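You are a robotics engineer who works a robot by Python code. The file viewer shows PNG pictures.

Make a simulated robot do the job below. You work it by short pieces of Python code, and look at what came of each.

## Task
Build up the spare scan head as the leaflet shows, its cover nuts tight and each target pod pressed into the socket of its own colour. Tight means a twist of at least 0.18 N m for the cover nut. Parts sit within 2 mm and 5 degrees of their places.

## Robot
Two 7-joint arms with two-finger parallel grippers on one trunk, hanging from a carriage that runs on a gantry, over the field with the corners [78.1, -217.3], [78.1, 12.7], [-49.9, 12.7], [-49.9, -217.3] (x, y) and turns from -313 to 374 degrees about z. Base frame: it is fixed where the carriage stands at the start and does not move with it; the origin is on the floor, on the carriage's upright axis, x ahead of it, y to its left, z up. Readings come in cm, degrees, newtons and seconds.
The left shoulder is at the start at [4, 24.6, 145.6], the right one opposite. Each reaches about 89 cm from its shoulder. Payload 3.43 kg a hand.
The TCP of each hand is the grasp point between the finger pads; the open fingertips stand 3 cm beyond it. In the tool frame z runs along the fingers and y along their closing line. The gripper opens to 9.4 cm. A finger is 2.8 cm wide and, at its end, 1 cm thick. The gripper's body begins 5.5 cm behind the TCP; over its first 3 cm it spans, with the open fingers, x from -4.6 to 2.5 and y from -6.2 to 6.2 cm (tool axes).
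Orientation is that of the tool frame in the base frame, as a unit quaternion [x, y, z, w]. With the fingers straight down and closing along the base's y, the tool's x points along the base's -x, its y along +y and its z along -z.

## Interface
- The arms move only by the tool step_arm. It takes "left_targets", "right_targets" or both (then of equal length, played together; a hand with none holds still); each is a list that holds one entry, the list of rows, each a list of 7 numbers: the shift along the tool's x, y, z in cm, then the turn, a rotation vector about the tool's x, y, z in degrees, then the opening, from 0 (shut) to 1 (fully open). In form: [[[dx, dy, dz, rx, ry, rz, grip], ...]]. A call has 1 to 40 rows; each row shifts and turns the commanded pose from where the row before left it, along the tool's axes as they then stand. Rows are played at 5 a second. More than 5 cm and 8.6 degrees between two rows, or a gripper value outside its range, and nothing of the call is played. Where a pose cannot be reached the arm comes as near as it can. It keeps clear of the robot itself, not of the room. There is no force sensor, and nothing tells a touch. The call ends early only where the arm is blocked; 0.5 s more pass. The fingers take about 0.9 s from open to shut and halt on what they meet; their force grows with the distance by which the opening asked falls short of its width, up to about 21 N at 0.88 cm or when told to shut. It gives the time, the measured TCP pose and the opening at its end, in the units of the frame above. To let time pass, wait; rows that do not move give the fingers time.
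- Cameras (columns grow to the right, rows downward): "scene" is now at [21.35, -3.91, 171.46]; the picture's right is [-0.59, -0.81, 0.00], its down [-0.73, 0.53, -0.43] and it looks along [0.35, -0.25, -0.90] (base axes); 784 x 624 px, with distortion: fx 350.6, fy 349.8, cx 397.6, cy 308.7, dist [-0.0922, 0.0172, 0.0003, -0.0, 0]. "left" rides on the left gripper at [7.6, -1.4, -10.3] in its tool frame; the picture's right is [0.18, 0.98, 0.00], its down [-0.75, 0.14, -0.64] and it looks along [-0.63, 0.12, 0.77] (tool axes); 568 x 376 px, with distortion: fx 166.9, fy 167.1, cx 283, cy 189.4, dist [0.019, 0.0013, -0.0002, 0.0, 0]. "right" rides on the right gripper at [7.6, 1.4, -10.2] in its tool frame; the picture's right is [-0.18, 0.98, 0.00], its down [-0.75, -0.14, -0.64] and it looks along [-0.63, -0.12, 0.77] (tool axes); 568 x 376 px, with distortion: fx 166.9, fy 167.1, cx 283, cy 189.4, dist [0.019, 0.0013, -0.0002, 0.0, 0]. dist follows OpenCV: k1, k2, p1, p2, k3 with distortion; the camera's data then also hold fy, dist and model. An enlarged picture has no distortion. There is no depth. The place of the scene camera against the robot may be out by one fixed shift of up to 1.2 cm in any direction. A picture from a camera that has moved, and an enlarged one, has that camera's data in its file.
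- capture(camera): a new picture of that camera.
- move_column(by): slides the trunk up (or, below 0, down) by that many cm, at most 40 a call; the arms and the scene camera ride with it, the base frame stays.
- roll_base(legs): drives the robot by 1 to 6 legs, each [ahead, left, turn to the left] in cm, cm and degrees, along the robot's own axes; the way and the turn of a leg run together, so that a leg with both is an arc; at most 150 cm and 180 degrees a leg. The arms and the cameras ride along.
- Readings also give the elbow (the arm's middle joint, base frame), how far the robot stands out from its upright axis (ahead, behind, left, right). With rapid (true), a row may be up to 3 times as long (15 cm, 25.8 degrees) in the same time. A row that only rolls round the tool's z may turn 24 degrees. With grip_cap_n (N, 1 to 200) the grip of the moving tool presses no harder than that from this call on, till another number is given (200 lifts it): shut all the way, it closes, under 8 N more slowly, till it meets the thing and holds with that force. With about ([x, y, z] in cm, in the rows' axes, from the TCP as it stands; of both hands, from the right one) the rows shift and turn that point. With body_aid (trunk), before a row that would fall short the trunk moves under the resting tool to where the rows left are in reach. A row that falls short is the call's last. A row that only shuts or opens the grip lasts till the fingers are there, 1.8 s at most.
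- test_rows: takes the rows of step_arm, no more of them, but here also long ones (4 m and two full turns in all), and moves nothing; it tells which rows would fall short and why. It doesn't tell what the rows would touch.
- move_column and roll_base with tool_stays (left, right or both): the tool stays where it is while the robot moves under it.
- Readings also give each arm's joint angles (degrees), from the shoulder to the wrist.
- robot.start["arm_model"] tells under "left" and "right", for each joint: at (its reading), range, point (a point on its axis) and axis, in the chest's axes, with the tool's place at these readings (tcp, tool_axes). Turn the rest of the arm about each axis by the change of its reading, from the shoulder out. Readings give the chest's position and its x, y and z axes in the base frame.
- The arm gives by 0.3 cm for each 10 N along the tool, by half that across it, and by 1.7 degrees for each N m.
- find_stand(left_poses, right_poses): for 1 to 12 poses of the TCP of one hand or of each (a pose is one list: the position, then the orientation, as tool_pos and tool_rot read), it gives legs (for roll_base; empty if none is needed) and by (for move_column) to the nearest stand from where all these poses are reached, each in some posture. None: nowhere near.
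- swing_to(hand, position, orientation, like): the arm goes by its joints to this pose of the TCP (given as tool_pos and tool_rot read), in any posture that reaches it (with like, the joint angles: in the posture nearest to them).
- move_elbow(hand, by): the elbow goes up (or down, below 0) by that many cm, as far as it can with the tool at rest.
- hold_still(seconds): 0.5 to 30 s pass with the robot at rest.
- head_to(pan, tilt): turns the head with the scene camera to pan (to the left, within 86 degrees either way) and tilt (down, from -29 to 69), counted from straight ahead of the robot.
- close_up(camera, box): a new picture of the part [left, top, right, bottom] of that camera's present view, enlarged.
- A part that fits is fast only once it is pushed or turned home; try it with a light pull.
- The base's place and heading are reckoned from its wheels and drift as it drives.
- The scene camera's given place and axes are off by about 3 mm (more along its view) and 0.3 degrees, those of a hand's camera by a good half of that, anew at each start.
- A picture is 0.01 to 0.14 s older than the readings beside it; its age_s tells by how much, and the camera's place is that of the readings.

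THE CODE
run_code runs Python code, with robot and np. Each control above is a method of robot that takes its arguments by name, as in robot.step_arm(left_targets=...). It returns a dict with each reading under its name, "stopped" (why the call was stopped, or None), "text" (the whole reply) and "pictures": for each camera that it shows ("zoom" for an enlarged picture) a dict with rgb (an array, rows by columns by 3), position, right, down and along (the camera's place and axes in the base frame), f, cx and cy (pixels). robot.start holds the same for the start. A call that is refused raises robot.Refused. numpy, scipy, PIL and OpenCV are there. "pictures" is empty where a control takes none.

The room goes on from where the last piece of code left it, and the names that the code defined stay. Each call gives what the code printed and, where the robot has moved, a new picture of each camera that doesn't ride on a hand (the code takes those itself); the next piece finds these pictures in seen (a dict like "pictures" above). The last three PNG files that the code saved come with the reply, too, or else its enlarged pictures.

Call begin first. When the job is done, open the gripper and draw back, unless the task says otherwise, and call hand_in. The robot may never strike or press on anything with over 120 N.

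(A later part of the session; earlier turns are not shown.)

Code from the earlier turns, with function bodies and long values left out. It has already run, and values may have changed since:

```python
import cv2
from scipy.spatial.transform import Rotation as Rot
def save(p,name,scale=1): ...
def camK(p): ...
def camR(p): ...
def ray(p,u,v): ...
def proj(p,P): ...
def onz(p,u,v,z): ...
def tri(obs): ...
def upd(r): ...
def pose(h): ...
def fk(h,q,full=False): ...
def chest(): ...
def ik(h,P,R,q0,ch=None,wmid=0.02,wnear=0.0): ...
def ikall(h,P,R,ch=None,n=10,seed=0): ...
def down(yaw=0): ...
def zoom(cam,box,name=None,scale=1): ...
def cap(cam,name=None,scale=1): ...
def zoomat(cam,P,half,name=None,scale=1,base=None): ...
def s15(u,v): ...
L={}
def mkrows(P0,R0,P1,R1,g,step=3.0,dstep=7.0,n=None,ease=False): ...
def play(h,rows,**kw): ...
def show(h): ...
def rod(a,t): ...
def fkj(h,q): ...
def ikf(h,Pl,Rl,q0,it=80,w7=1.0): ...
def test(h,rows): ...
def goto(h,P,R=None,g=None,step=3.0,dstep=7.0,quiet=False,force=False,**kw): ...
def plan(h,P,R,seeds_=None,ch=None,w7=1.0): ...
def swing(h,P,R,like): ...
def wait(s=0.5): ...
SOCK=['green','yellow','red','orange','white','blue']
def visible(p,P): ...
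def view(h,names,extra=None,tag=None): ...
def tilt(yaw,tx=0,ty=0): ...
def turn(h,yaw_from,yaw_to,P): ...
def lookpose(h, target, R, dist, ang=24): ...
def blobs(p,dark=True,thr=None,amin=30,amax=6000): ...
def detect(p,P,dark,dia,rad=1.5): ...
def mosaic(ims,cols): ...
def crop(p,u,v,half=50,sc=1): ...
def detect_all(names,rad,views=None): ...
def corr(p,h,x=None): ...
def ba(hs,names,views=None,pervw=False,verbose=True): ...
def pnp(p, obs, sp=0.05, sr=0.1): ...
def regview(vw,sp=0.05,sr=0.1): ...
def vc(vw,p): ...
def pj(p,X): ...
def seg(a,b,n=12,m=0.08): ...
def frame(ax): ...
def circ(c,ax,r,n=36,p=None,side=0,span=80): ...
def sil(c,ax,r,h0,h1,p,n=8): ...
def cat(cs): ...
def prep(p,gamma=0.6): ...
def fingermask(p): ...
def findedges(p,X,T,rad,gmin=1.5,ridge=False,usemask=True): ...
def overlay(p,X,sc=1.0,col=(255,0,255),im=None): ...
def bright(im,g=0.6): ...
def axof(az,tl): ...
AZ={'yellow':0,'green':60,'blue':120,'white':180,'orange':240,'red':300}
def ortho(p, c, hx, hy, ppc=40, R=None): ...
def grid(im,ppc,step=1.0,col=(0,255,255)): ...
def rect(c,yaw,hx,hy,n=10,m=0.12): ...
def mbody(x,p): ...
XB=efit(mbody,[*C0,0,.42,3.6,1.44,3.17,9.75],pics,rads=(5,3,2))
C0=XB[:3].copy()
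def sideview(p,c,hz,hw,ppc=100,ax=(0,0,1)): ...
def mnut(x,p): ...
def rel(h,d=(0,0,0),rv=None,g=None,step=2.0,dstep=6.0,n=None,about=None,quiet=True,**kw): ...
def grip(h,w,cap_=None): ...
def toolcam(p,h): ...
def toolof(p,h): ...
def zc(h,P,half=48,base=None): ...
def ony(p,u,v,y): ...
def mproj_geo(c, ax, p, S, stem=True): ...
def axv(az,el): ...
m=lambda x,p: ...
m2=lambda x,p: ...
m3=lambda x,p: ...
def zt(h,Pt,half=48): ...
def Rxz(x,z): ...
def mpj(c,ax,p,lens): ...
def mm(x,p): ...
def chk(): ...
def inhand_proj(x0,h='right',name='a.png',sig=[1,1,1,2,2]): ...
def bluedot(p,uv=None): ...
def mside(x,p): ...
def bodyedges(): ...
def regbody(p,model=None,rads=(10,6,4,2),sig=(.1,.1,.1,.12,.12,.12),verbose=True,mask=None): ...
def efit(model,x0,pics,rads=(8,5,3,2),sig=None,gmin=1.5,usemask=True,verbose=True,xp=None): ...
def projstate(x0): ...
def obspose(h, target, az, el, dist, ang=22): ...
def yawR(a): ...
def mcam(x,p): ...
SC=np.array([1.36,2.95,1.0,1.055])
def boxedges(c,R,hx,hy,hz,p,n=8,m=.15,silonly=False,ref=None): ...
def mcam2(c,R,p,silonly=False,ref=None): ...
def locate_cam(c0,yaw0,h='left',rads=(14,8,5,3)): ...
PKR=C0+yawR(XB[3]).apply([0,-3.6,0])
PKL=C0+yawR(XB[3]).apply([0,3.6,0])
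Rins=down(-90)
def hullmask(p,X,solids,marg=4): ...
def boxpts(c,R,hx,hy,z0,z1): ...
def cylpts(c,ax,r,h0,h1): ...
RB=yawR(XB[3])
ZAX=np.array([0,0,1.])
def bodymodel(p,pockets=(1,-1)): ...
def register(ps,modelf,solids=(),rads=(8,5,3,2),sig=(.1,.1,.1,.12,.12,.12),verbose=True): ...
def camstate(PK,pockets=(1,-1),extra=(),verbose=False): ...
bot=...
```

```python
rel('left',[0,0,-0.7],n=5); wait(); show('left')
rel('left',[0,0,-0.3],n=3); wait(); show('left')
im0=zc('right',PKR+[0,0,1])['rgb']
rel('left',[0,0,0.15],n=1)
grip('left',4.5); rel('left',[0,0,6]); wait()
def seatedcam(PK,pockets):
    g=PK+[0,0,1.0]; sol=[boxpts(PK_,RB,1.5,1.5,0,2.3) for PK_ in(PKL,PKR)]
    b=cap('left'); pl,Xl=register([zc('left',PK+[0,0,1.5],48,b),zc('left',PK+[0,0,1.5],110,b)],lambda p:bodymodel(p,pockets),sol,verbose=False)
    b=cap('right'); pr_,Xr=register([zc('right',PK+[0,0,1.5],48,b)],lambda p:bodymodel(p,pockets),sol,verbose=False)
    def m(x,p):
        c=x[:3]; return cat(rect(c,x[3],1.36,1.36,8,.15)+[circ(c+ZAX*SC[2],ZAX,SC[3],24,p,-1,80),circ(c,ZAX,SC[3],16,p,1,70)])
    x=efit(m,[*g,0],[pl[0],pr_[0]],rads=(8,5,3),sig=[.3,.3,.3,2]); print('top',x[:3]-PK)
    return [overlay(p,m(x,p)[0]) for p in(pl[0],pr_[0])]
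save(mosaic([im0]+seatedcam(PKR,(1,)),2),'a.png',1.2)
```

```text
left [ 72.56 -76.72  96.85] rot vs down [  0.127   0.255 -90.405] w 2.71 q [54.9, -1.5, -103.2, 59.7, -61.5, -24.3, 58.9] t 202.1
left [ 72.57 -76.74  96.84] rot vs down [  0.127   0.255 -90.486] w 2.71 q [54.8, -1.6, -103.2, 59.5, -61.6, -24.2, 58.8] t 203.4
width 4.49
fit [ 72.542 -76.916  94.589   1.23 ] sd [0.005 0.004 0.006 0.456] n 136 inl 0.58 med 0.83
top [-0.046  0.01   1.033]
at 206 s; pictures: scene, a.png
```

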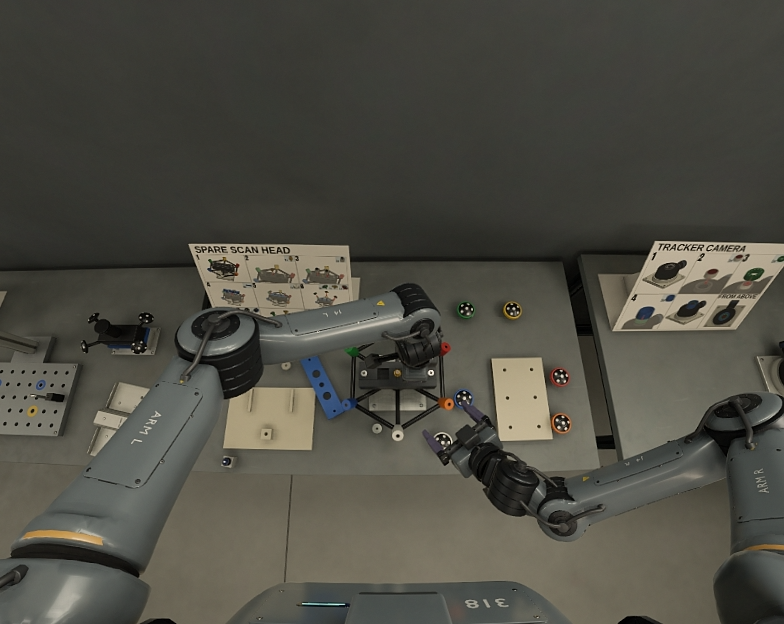

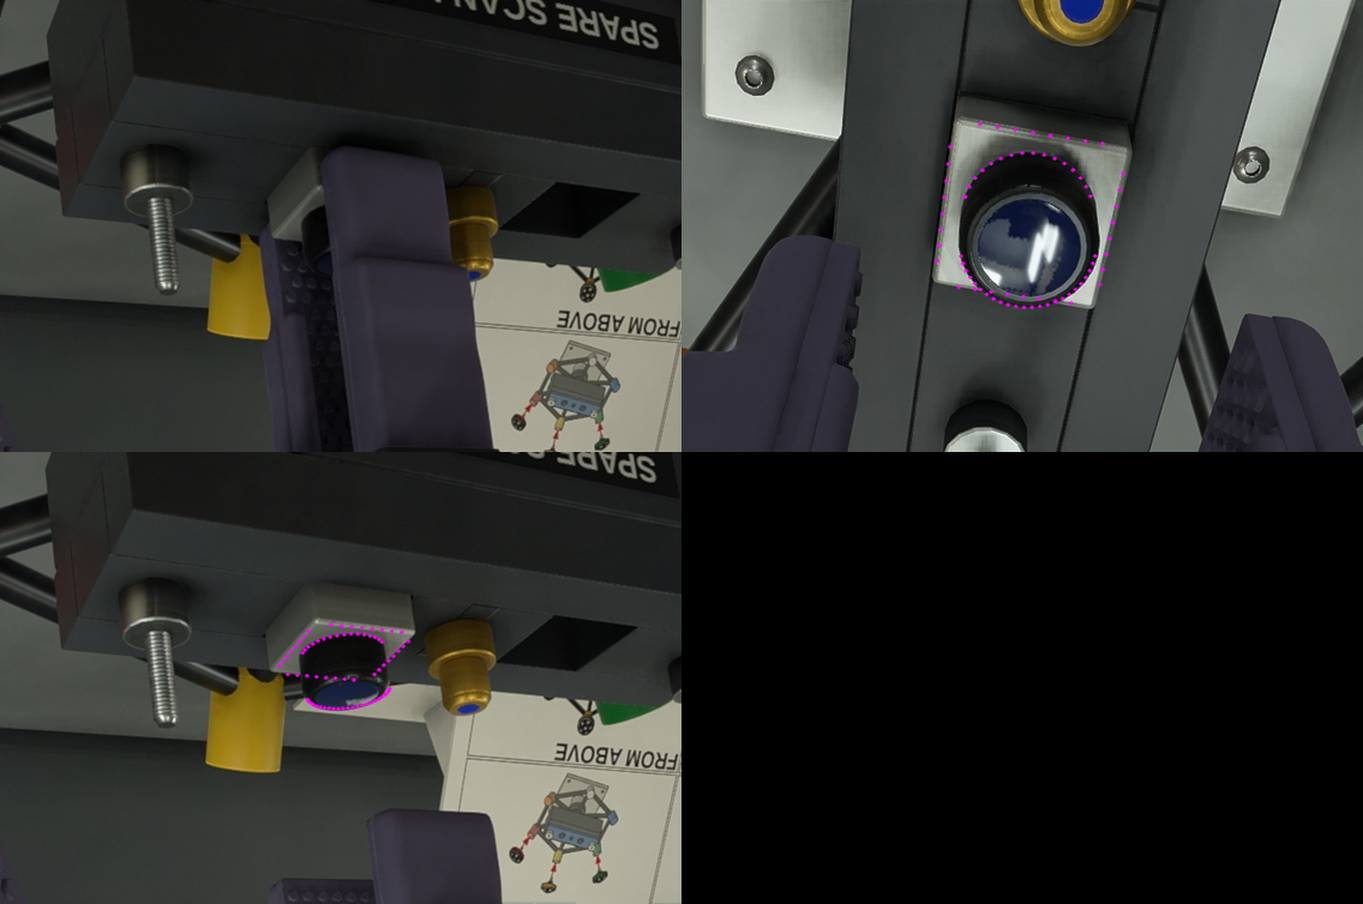

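```python
goto('left',[68,-62,106],down(-90))
goto('left',[51,-30,97],down(-90)); wait()
za=zc('left',L['cam1'])
goto('left',[51,-27,95],down(-20)); wait()
zb=zc('left',L['cam1'])
save(np.hstack([za['rgb'],zb['rgb']]),'a.png',1.3)
save(np.hstack([grid(ortho(p,np.r_[L['cam1'][:2],83.05],4,4,60),60) for p in(za,zb)]),'b.png')
```

```text
err [0.02 0.26 0.02] [-0.324 -0.324 -0.486] q [60.1, 30.0, -98.4, 103.3, -71.9, -30.5, 69.9] w 4.49
err [-0.26 -0.36  0.29] [-0.081  0.081  0.081] q [42.8, 77.7, -113.6, 107.5, -21.8, -25.3, 15.2] w 4.49
err [-0.17  0.06 -0.09] [0.285 0.299 0.19 ] q [35.4, 76.1, -107.2, 99.5, -20.3, -20.6, 81.9] w 4.49
at 214 s; pictures: scene, a.png, b.png
```

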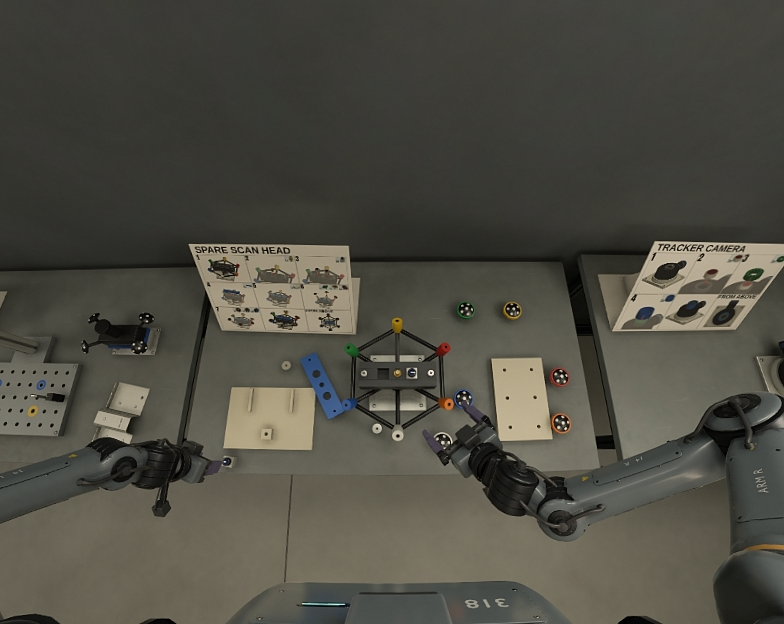

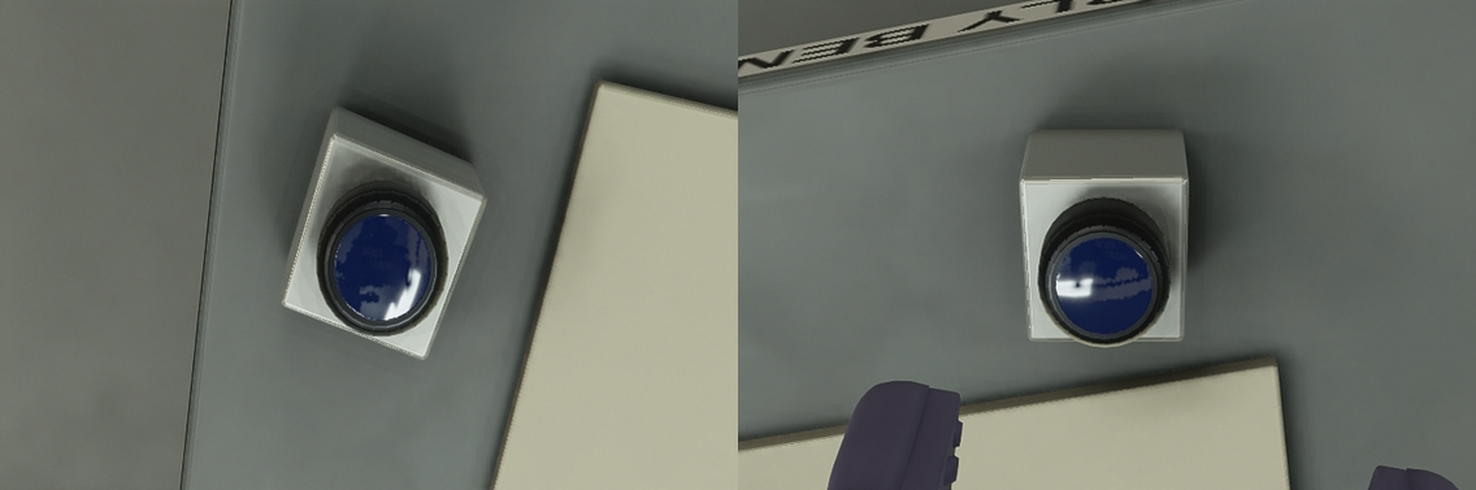

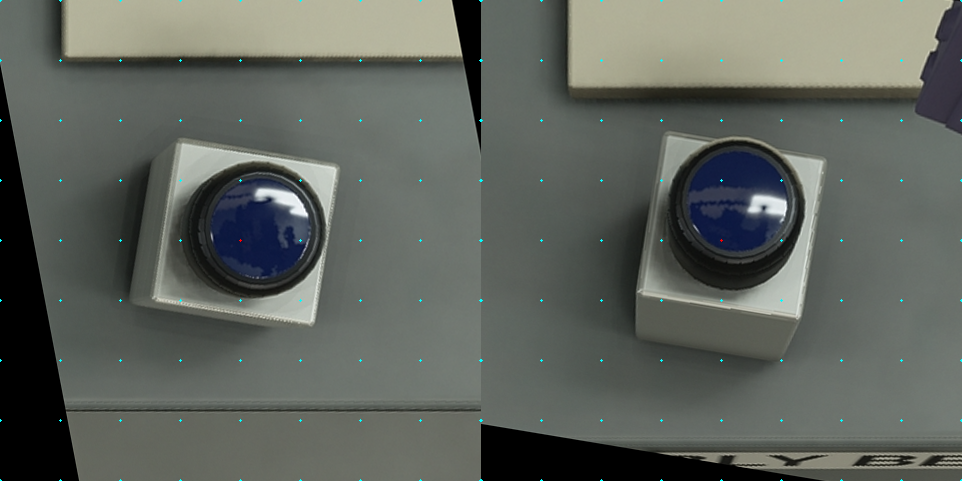

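```python
cc=np.array([50.8,-27.65,83.08]); yw=-9.2
goto('left',[*cc[:2],89.5],down(yw),g=4.6/9.4); wait()
cc,yw,t,R,dy=locate_cam(cc,yw)
rel('left',R.apply(t-[0,0,3.2]),None,step=1.0); wait()
cc,yw,t,R,dy=locate_cam(cc,yw); show('left')
assert np.abs(t[:2]).max()<0.35 and abs(dy)<2.5
rel('left',R.apply(t-[0,0,2.2]),[0,0,dy*.5],step=.5); wait(); show('left')
grip('left',0,7); grip('left',0,200)
rel('left',[0,0,3],step=1); rel('left',[2,-2,15],step=3); wait(); show('left')
goto('left',[66,-58,106],down(-90),step=2.5)
goto('left',[*PKL[:2],104],Rins,step=2.5)
goto('left',PKL+[0,0,1.2+5.2],Rins,step=1.5); wait()
exR=[boxpts(PKR,RB,1.5,1.5,0,2.3)]
bot,rv,x=camstate(PKL,(1,),exR,verbose=True)
```

```text
err [ 0.26 -0.13 -0.16] [-0.333  0.142  0.253] q [32.3, 67.0, -109.2, 88.3, -15.1, -17.4, 93.6] w 4.49
fit [ 50.704 -27.657  -8.664] sd [0.004 0.004 0.276] n 95 inl 0.61 med 0.6
in tool [0.289 0.042 6.195] yaw diff 0.37
fit [ 50.674 -27.635  -8.108] sd [0.004 0.004 0.231] n 91 inl 0.49 med 1.04
in tool [ 0.034 -0.099  3.365] yaw diff 0.9
left [ 50.75 -27.51  86.45] rot vs down [-0.229  0.115 -9.061] w 4.49 q [29.5, 62.5, -108.9, 81.4, -13.0, -15.1, 93.4] t 217.4
left [ 50.48 -27.57  85.4 ] rot vs down [-0.115  0.    -8.49 ] w 4.49 q [28.4, 60.7, -108.7, 78.8, -12.3, -14.3, 94.0] t 218.9
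width 2.76
width 2.76
left [ 52.59 -29.57 103.38] rot vs down [-0.115  0.115 -8.49 ] w 2.75 q [38.8, 86.0, -99.4, 115.8, -32.9, -25.1, 97.8] t 224.3
err [-0.03 -0.03  0.07] [-0.162 -0.    -0.   ] q [60.0, 36.7, -100.6, 109.3, -69.5, -32.0, 69.1] w 2.75
err [ 0.01  -0.135  0.02 ] [-0.162 -0.162  0.162] q [60.0, 14.5, -97.6, 83.9, -70.9, -27.3, 67.0] w 2.75
err [-0.21  -0.045 -0.046] [ 0.324  0.    -0.405] q [57.8, 12.1, -101.4, 77.0, -64.8, -26.7, 61.9] w 2.75
fit [-0.123  0.061  0.012 -0.016  0.033 -0.044] sd [0.023 0.029 0.019 0.09  0.065 0.064] n 109 inl 0.89 med 0.17
fit [-0.099 -0.094  0.029  0.117  0.02   0.14 ] sd [0.054 0.045 0.054 0.071 0.071 0.062] n 102 inl 0.81 med 0.36
fit [ 72.49  -69.845  97.569  -0.375  -0.312   0.806   1.377] sd [0.004 0.006 0.008 0.176 0.226 0.397 0.004] n 98 inl 0.88 med 0.44
bottom [-0.072 -0.117  1.064] top [-0.09  -0.119  4.014] rot [ 0.054 -0.352  0.426] in tool [-0.119 -0.025  2.308] half 1.377 tool rot [ 0.428 -0.042 -0.382]
at 231 s; pictures: scene, a.png
```

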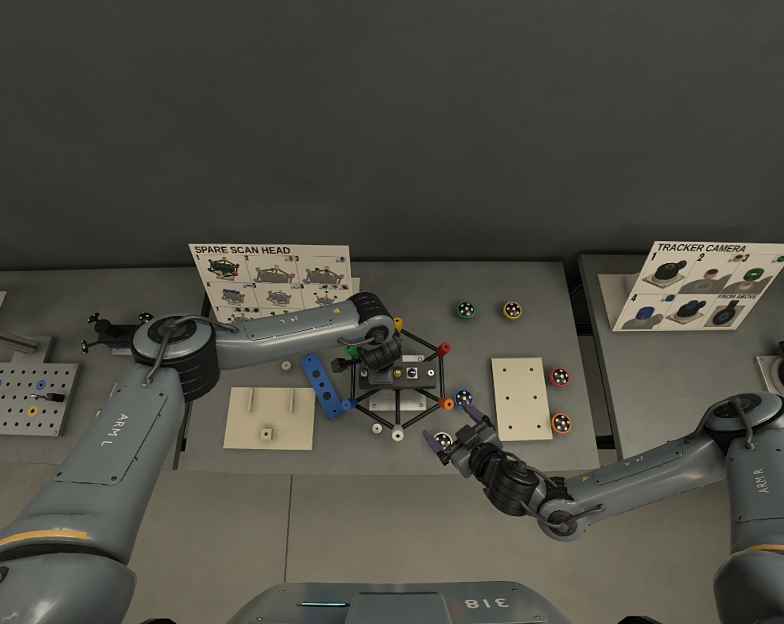

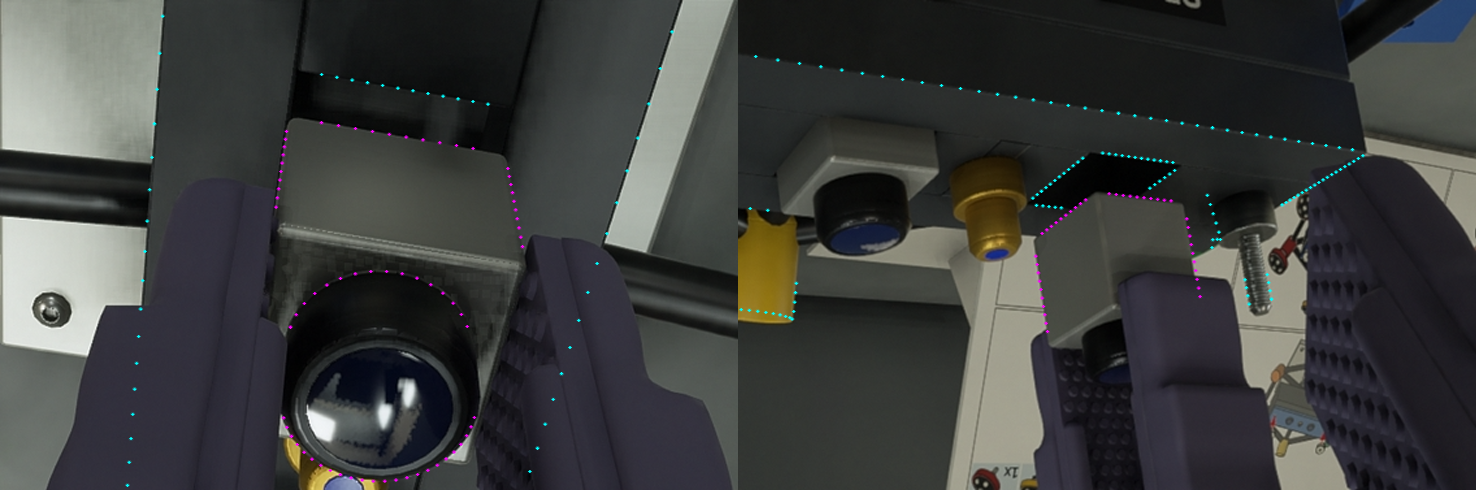

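```python
rel('left',-bot+[0,0,0.3],[-0.1,0.1,0],about=PKL+bot,n=3); wait(); bot,rv,x=camstate(PKL,(1,),exR)
for i in range(4):
    if np.abs(bot[:2]).max()<0.03: break
    rel('left',[-bot[0]*.7,-bot[1]*.7,0.2-bot[2]],n=1); wait(); bot,rv,x=camstate(PKL,(1,),exR)
show('left'); z0=pose('left')[0][2]
rel('left',[0,0,-0.45-bot[2]],n=5); wait(); bot,rv,x=camstate(PKL,(1,),exR); show('left')
```

```text
bottom [ 0.016 -0.074  0.247] top [-0.005 -0.066  3.197] rot [-0.151 -0.406  0.488] in tool [-0.123 -0.023  2.312] half 1.383 tool rot [ 0.412 -0.105 -0.427]
bottom [0.017 0.043 0.224] top [-0.005  0.053  3.174] rot [-0.196 -0.422  0.463] in tool [-0.126 -0.024  2.315] half 1.384 tool rot [ 0.436 -0.112 -0.419]
bottom [0.01  0.036 0.213] top [-0.008  0.047  3.163] rot [-0.22  -0.351  0.471] in tool [-0.123 -0.024  2.309] half 1.383 tool rot [ 0.394 -0.071 -0.424]
bottom [0.015 0.035 0.216] top [-0.003  0.046  3.166] rot [-0.214 -0.352  0.541] in tool [-0.124 -0.023  2.311] half 1.383 tool rot [ 0.37  -0.056 -0.403]
bottom [0.012 0.038 0.214] top [-0.007  0.048  3.164] rot [-0.204 -0.353  0.448] in tool [-0.121 -0.024  2.306] half 1.383 tool rot [ 0.407 -0.085 -0.421]
left [ 72.62 -69.43  99.05] rot vs down [  0.51    0.255 -90.324] w 2.75 q [57.2, 11.9, -101.8, 75.6, -63.5, -26.6, 60.6] t 235.3
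bottom [-0.005 -0.003 -0.485] top [-0.034 -0.02   2.465] rot [ 0.314 -0.565  0.976] in tool [-0.141 -0.019  2.346] half 1.381 tool rot [ 0.37  -0.094 -0.407]
left [ 72.47 -69.5   98.38] rot vs down [  0.382   0.255 -90.486] w 2.75 q [56.6, 11.5, -102.1, 74.4, -62.6, -26.6, 59.7] t 237.2
at 237 s; pictures: scene, a.png
```

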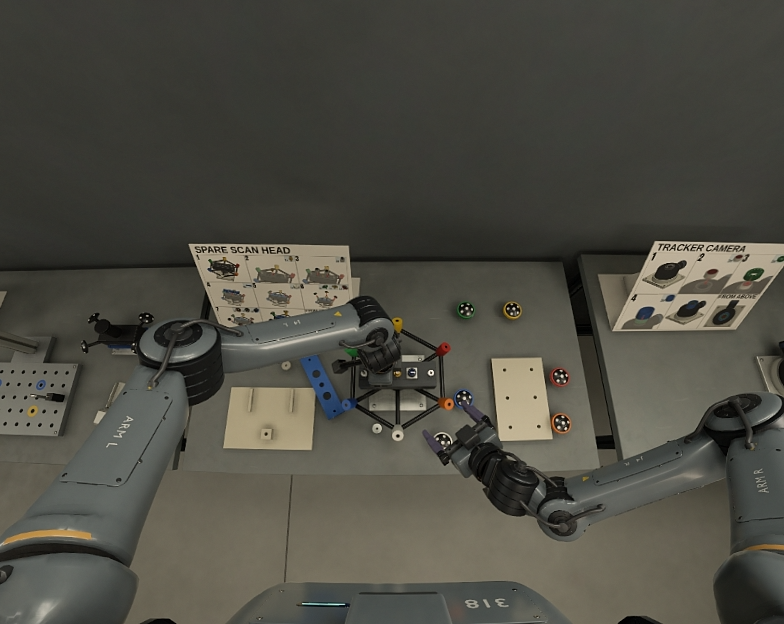

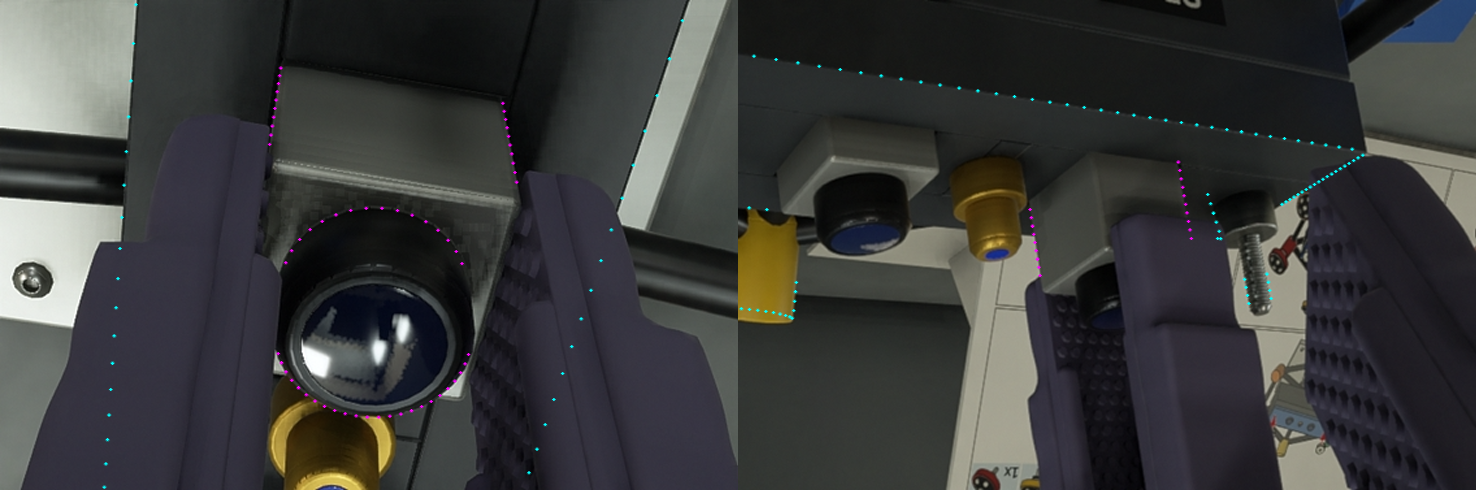

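```python
rel('left',[0,0,-1.45],n=8); wait(); show('left')
rel('left',[0,0,-0.3],n=3); wait(); show('left')
rel('left',[0,0,0.15],n=1)
grip('left',4.5); rel('left',[0,0,6]); wait()
ims=seatedcam(PKL,())
goto('left',[70,-52,104],down(-90),g=6.5/9.4)
zs=zoomat('scene',[68,-52,81],66,'b.png',1.3); s3=cap('scene')
save(mosaic(ims,2),'a.png',1.2)
```

```text
left [ 72.6  -69.6   96.92] rot vs down [  0.382   0.255 -90.486] w 2.75 q [55.4, 10.6, -102.8, 71.5, -60.6, -26.3, 57.7] t 239.6
left [ 72.66 -69.59  96.86] rot vs down [  0.127   0.255 -90.405] w 2.75 q [55.4, 10.5, -102.7, 71.1, -60.5, -26.0, 57.4] t 240.9
width 4.5
fit [ 72.591 -69.715  94.575   1.255] sd [0.005 0.004 0.006 0.436] n 139 inl 0.58 med 0.79
top [0.011 0.01  1.02 ]
err [-0.08  0.21  0.09] [ 0.243  0.081 -0.   ] q [60.8, 43.6, -101.3, 102.5, -62.8, -27.0, 54.7] w 6.5
at 245 s; pictures: scene, b.png, a.png
```

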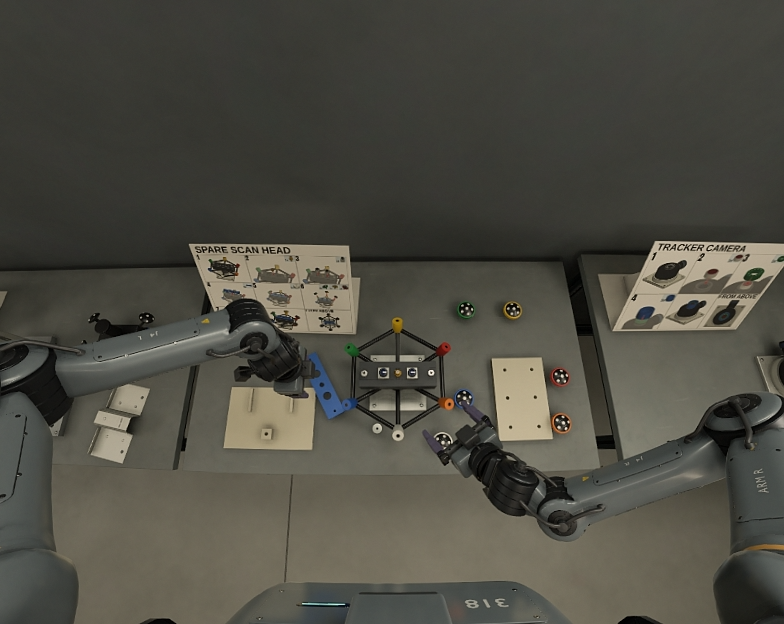

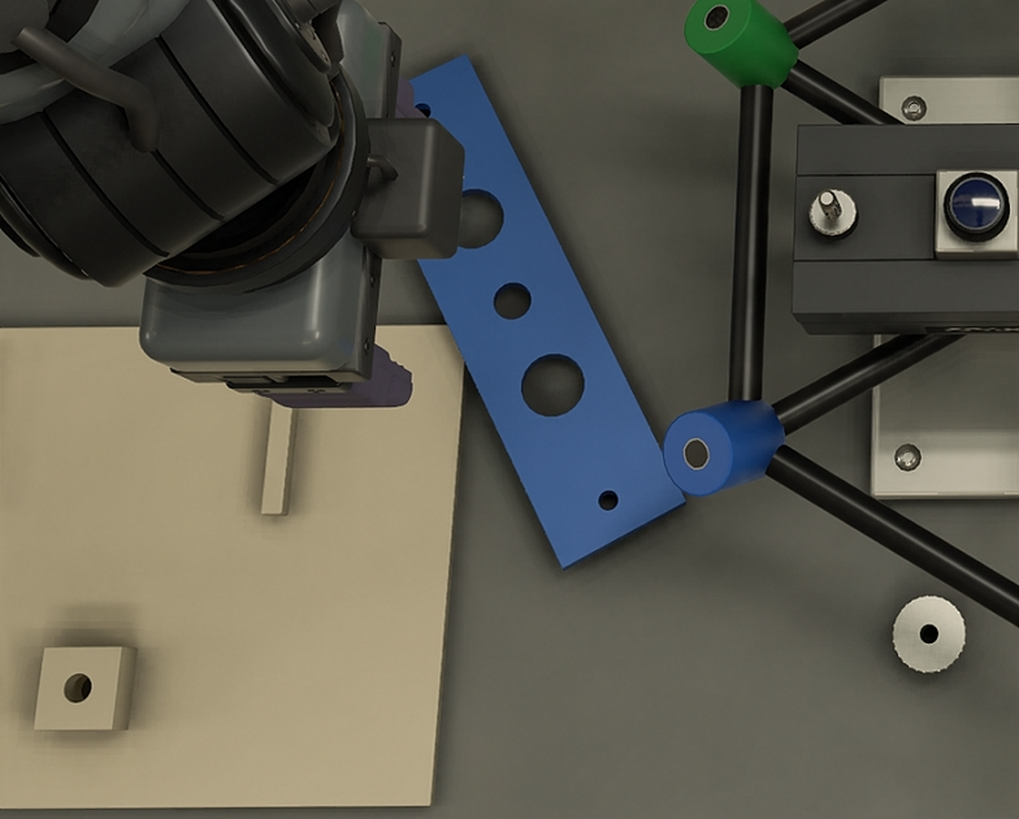

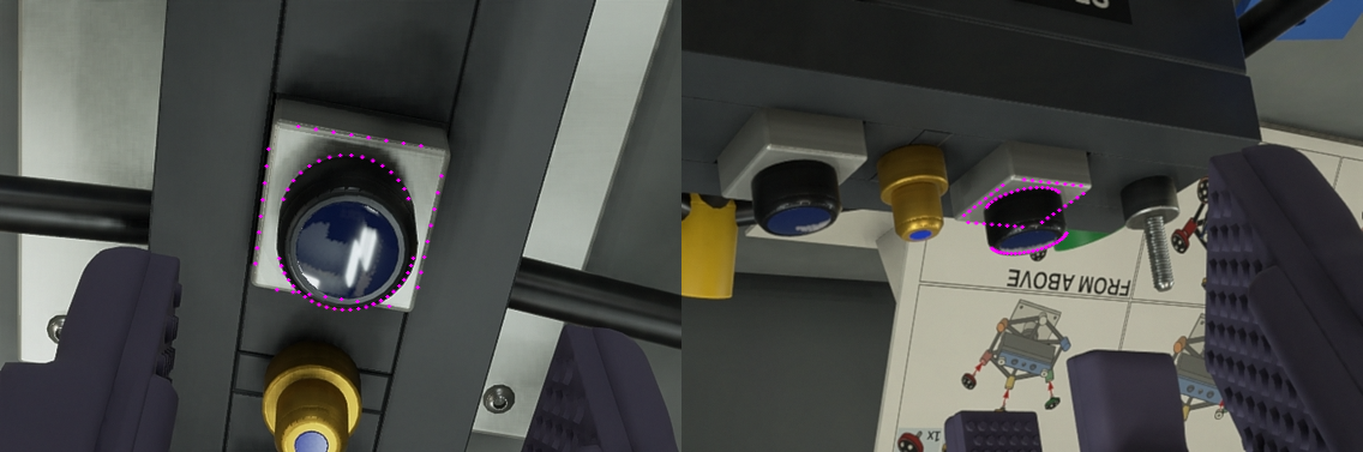

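```python
L['cover']=np.array([69.5,-51.5,80.8])
goto('left',[68,-48,100],down(-65)); wait(); b=cap('left'); ca=[zc('left',L['cover'],48,b),zc('left',L['cover'],100,b)]
goto('left',[69,-50,100],down(25)); wait(); b=cap('left'); cb=[zc('left',L['cover'],48,b),zc('left',L['cover'],100,b)]
save(np.hstack([grid(ortho(p[1],L['cover'],11,8,40),40) for p in(ca,cb)]),'a.png')
save(np.hstack([p[0]['rgb'] for p in(ca,cb)]),'b.png',1.2)
```

```text
err [-0.16 -0.01  0.03] [ 0.132 -0.22   0.321] q [52.9, 48.4, -98.9, 99.5, -55.4, -29.4, 69.2] w 6.5
err [-0.07  0.04  0.08] [-0.273  0.174 -0.042] q [43.1, 45.3, -83.4, 96.4, -62.8, -33.6, 155.7] w 6.5
at 251 s; pictures: scene, a.png, b.png
```

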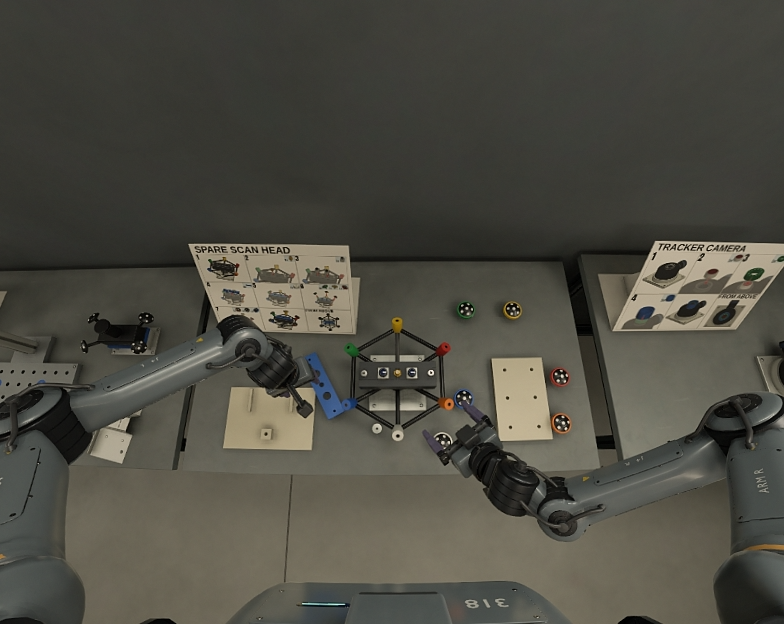

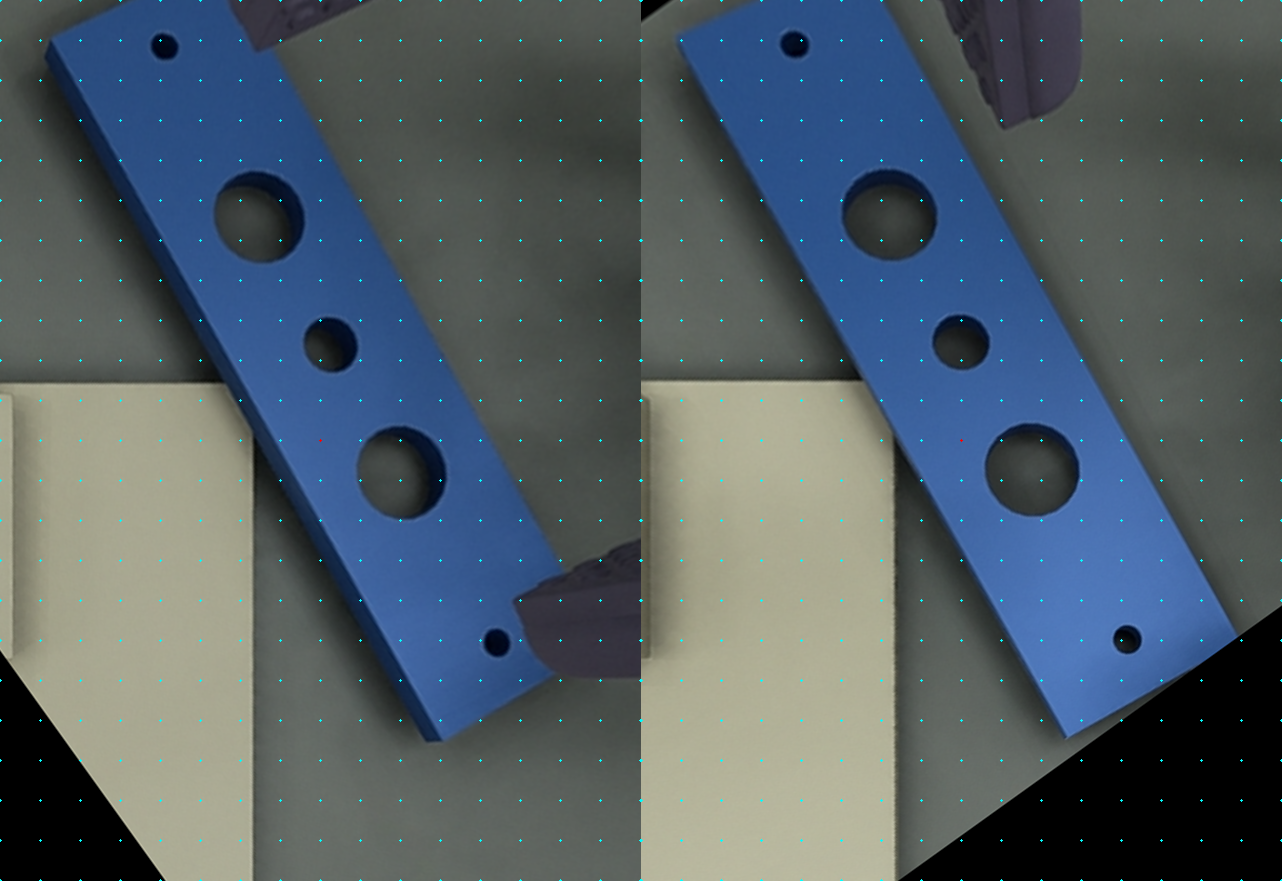

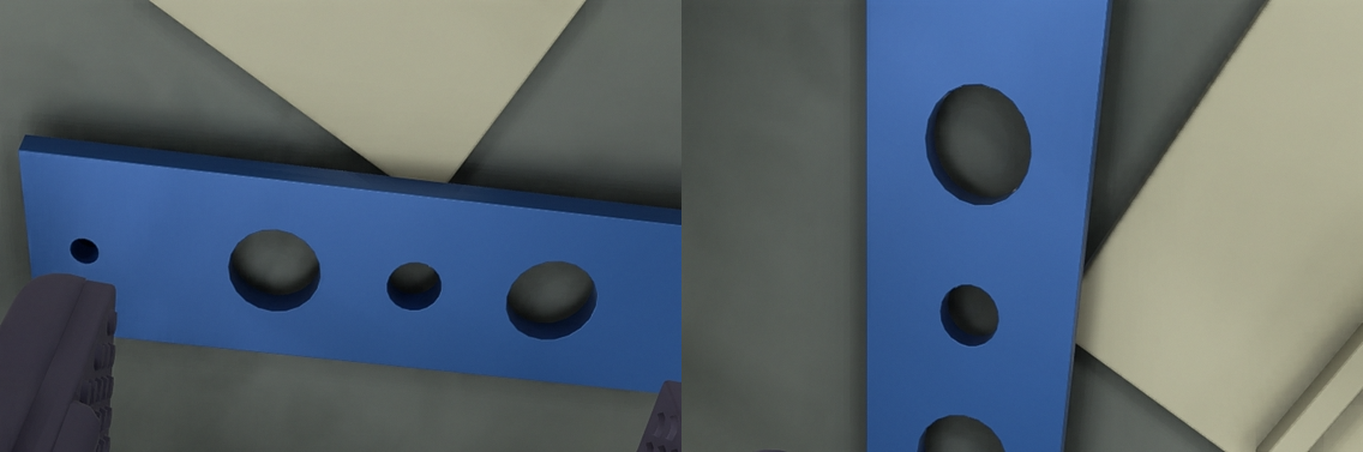

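```python
def mcov(c,R,S,p,ref,silonly=False,holes=True):
    # long axis = local y; S: hx, hy, thick, r_small, r_lens, r_ctr
    ax=R.apply([0,0,1]); cs=boxedges(c,R,S[0],S[1],S[2],p,n=20,m=.05,ref=ref,silonly=silonly)
    if holes:
        for yy,r,n in((8.4,S[3],10),(-8.4,S[3],10),(3.6,S[4],24),(-3.6,S[4],24),(0,S[5],16)): cs.append(circ(c+R.apply([0,yy,0]),ax,r,n))
    return cat(cs)
c0,e=tri([(ca[0],414/1.2,286/1.2),(cb[0],970/1.2-568,315/1.2)]); print(c0,e)
R0=yawR(29.2-90)*Rot.from_euler('y',5,degrees=True)
print(R0.apply([1,0,0]))
m=lambda x,p: mcov(x[:3],Rot.from_rotvec(np.radians(x[3:6]))*R0,x[6:],p,(c0,R0))
xv=efit(m,[*c0,0,0,0,2.5,9.8,.8,.35,1.15,.7],ca+cb,rads=(12,8,5,3),sig=[1,1,1,10,10,10,1,1,1,1,1,1])
Rcov=Rot.from_rotvec(np.radians(xv[3:6]))*R0; ccov=xv[:3]; SV=xv[6:]; print(Rcov.as_matrix())
save(mosaic([overlay(p,m(xv,p)[0]) for p in ca+cb],2),'a.png',1.2)
mc,e=tri([(ca[0],393/1.2,178/1.2),(cb[0],1076/1.2-568,345/1.2)]); print('mat edge at cover',mc,e)
```

```text
[ 71.732 -51.535  81.416] [0.008, 0.008]
[ 0.486 -0.87  -0.087]
fit [ 71.76  -51.55   81.368   1.65    1.361  -0.183   2.466   9.771   0.815   0.33    1.151   0.689] sd [0.005 0.003 0.011 0.228 0.147 0.039 0.005 0.006 0.017 0.008 0.004 0.006] n 662 inl 0.89 med 0.3
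[[ 0.481  0.874  0.066]
 [-0.868  0.485 -0.105]
 [-0.124 -0.007  0.992]]
mat edge at cover [ 69.894 -49.349  82.834] [0.55, 0.55]
at 251 s; pictures: a.png
```

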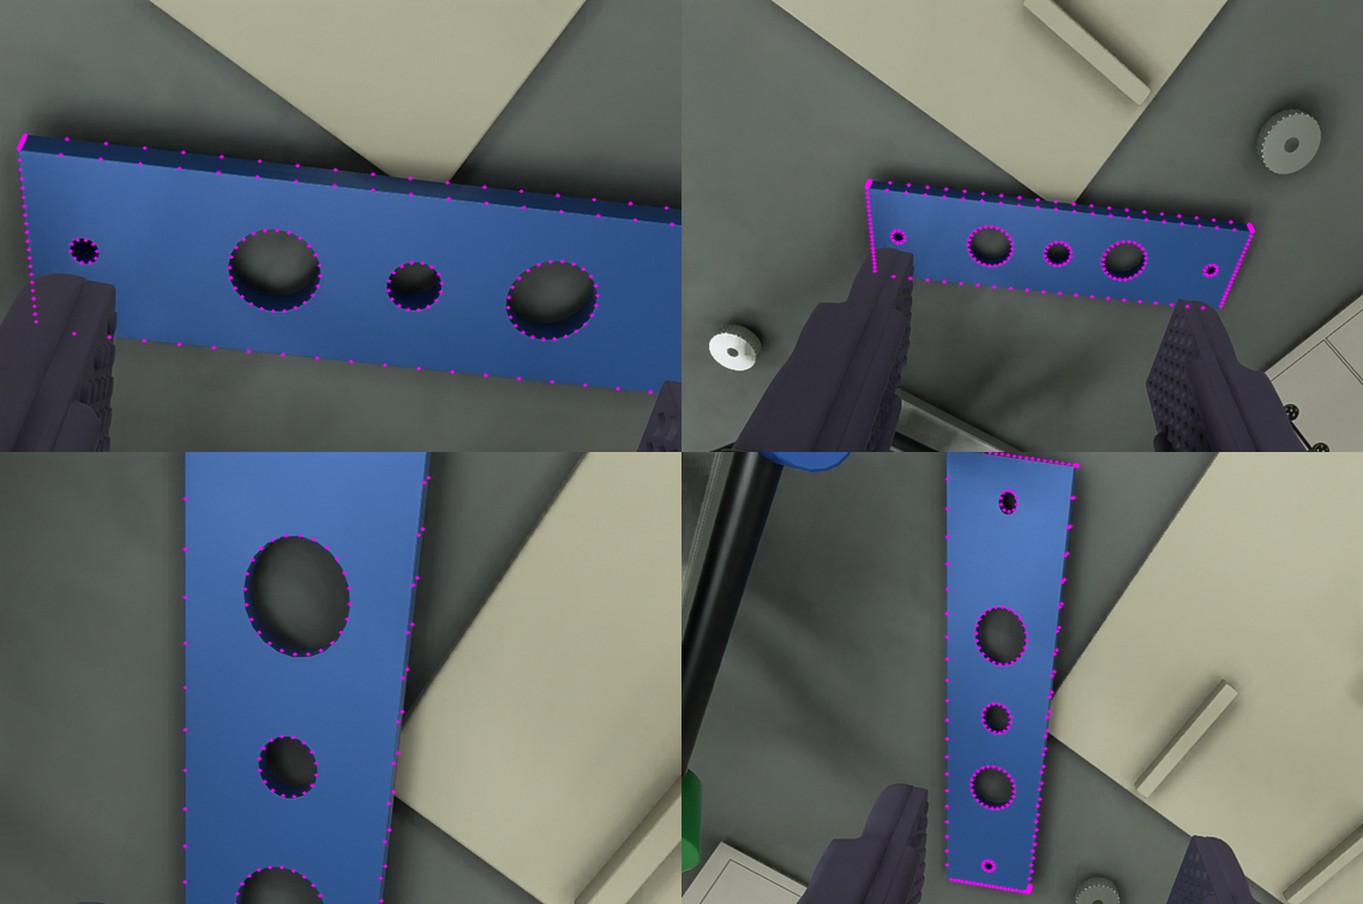

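```python
SV=np.array([2.485,9.785,.8,.335,1.16,.695])
Rg=Rxz(Rcov.apply([0,1,0]),-Rcov.apply([0,0,1]))
goto('left',[70,-48,100],down(-70),quiet=True)
goto('left',[71.8,-50,97],down(-151)); wait(); b=cap('left'); cc_=[zc('left',ccov,48,b),zc('left',ccov,100,b)]
m=lambda x,p: mcov(x[:3],Rot.from_rotvec(np.radians(x[3:6]))*Rcov,SV,p,(ccov,Rcov))
xv=efit(m,[*ccov,0,0,0],ca+cb+cc_,rads=(12,8,5,3),sig=[1,1,1,10,10,10])
Rcov=Rot.from_rotvec(np.radians(xv[3:6]))*Rcov; ccov=xv[:3]; print(Rcov.as_matrix())
Rg=Rxz(Rcov.apply([0,1,0]),-Rcov.apply([0,0,1]))
goto('left',ccov-Rg.apply([0,0,6.5]),Rg,g=6.0/9.4,step=2); wait()
def covtool(t0,verbose=True):
    b=cap('left'); ps=[toolcam(zc('left',pose('left')[0]+pose('left')[1].apply(t0),hh,b),'left') for hh in(60,110)]
    Rt=Rxz([0,1,0],[0,0,-1]); t0=np.array(t0,float)
    m=lambda x,p: mcov(x[:3],Rot.from_rotvec(np.radians(x[3:6]))*Rt,SV,p,(t0,Rt))
    x=efit(m,[*t0,0,0,0],ps,rads=(14,8,5,3),sig=[1,1,1,3,3,3],verbose=verbose)
    save(np.hstack([overlay(p,m(x,p)[0]) for p in ps]),'a.png',1.3); return x
xt_=covtool([0,0,6.5]); show('left')
```

```text
err [ 0.23 -0.05 -0.22] [ 0.057 -0.222 -0.038] q [64.6, 36.3, -118.2, 88.3, -45.7, -19.3, -11.3] w 6.5
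fit [ 71.781 -51.561  81.319   0.586   0.257   0.045] sd [0.003 0.003 0.007 0.146 0.099 0.03 ] n 920 inl 0.89 med 0.34
[[ 0.481  0.874  0.07 ]
 [-0.866  0.486 -0.115]
 [-0.135 -0.006  0.991]]
err [-0.188 -0.041  0.321] [-0.344  0.162  0.352] q [54.6, 19.0, -118.8, 60.9, -47.2, -13.3, -13.7] w 6.01
fit [ 0.293  0.103  6.802  0.36   0.659 -0.067] sd [0.012 0.004 0.027 0.49  0.142 0.054] n 199 inl 1.0 med 0.16
left [ 72.02 -52.36  88.07] rot vs down [  -3.272    9.659 -150.337] w 6.01 q [54.6, 19.1, -118.8, 61.0, -47.2, -13.5, -13.6] t 259.0
at 259 s; pictures: scene, a.png
```

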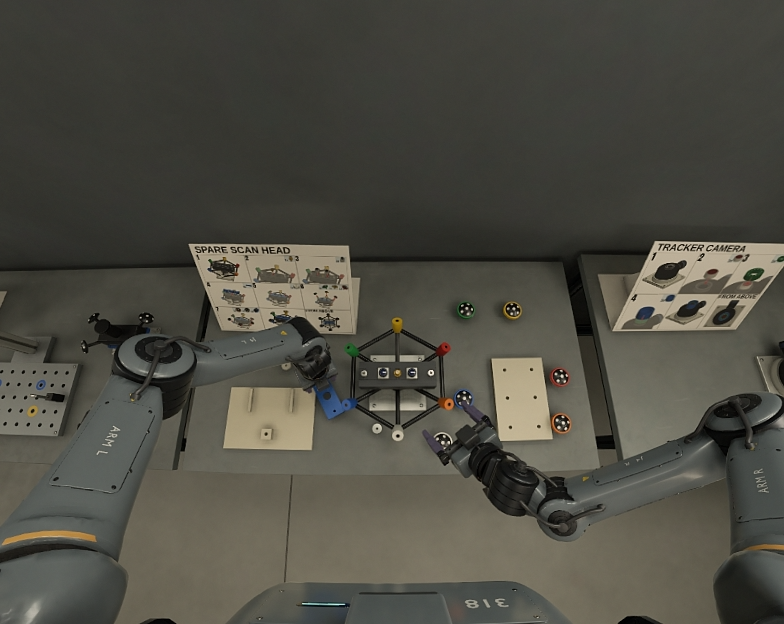

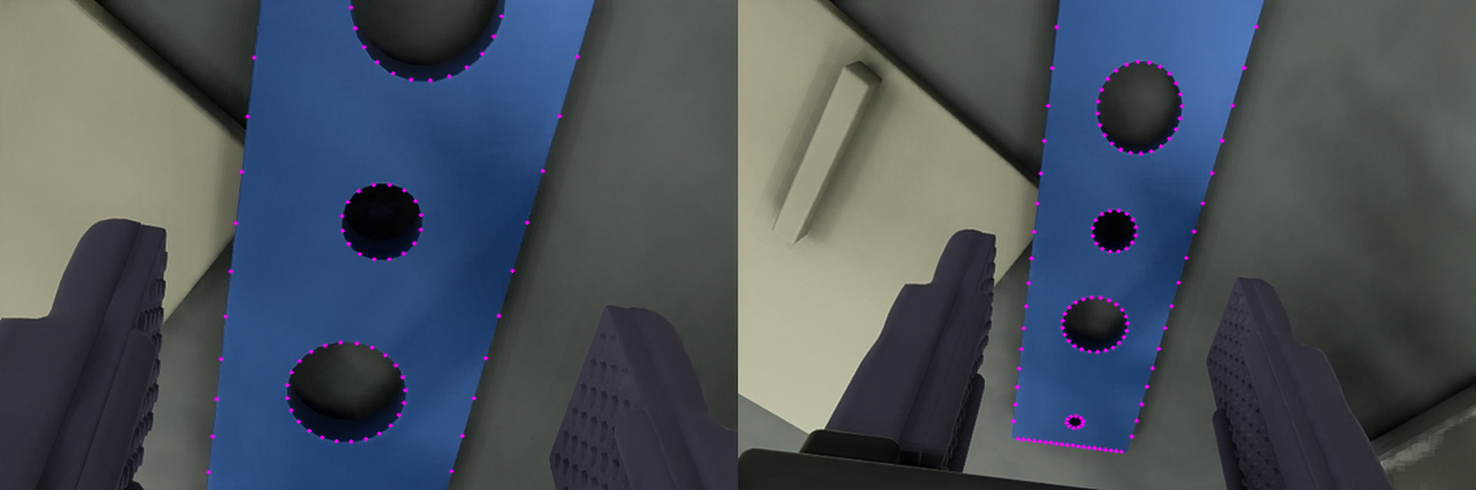

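```python
R=pose('left')[1]
rel('left',R.apply(xt_[:3]-[0,0,3.5]),R.apply([0.2,0.5,0]),about=pose('left')[0]+R.apply(xt_[:3]),step=1.0); wait()
xt_=covtool([0,0,3.5]); show('left')
rel('left',R.apply(xt_[:3]-[0,0,2.35]),step=.4); wait()
xt_=covtool([0,0,2.35]); show('left')
zoomat('scene',[72,-56,88],66,'b.png')
```

```text
fit [ 0.07  -0.051  3.472  0.255  0.08  -0.421] sd [0.011 0.003 0.021 0.499 0.156 0.052] n 171 inl 0.99 med 0.15
left [ 72.09 -51.98  84.65] rot vs down [  -2.342   10.147 -150.798] w 6.01 q [50.4, 14.7, -119.9, 50.6, -43.8, -10.8, -17.2] t 260.6
fit [ 0.1   -0.047  2.346  0.181  0.104 -0.454] sd [0.011 0.003 0.019 0.449 0.158 0.055] n 159 inl 1.0 med 0.16
left [ 71.93 -51.95  83.6 ] rot vs down [  -2.342   10.147 -150.798] w 6.01 q [48.8, 13.1, -120.2, 46.5, -42.7, -9.4, -18.5] t 262.0
at 262 s; pictures: scene, a.png, b.png
```

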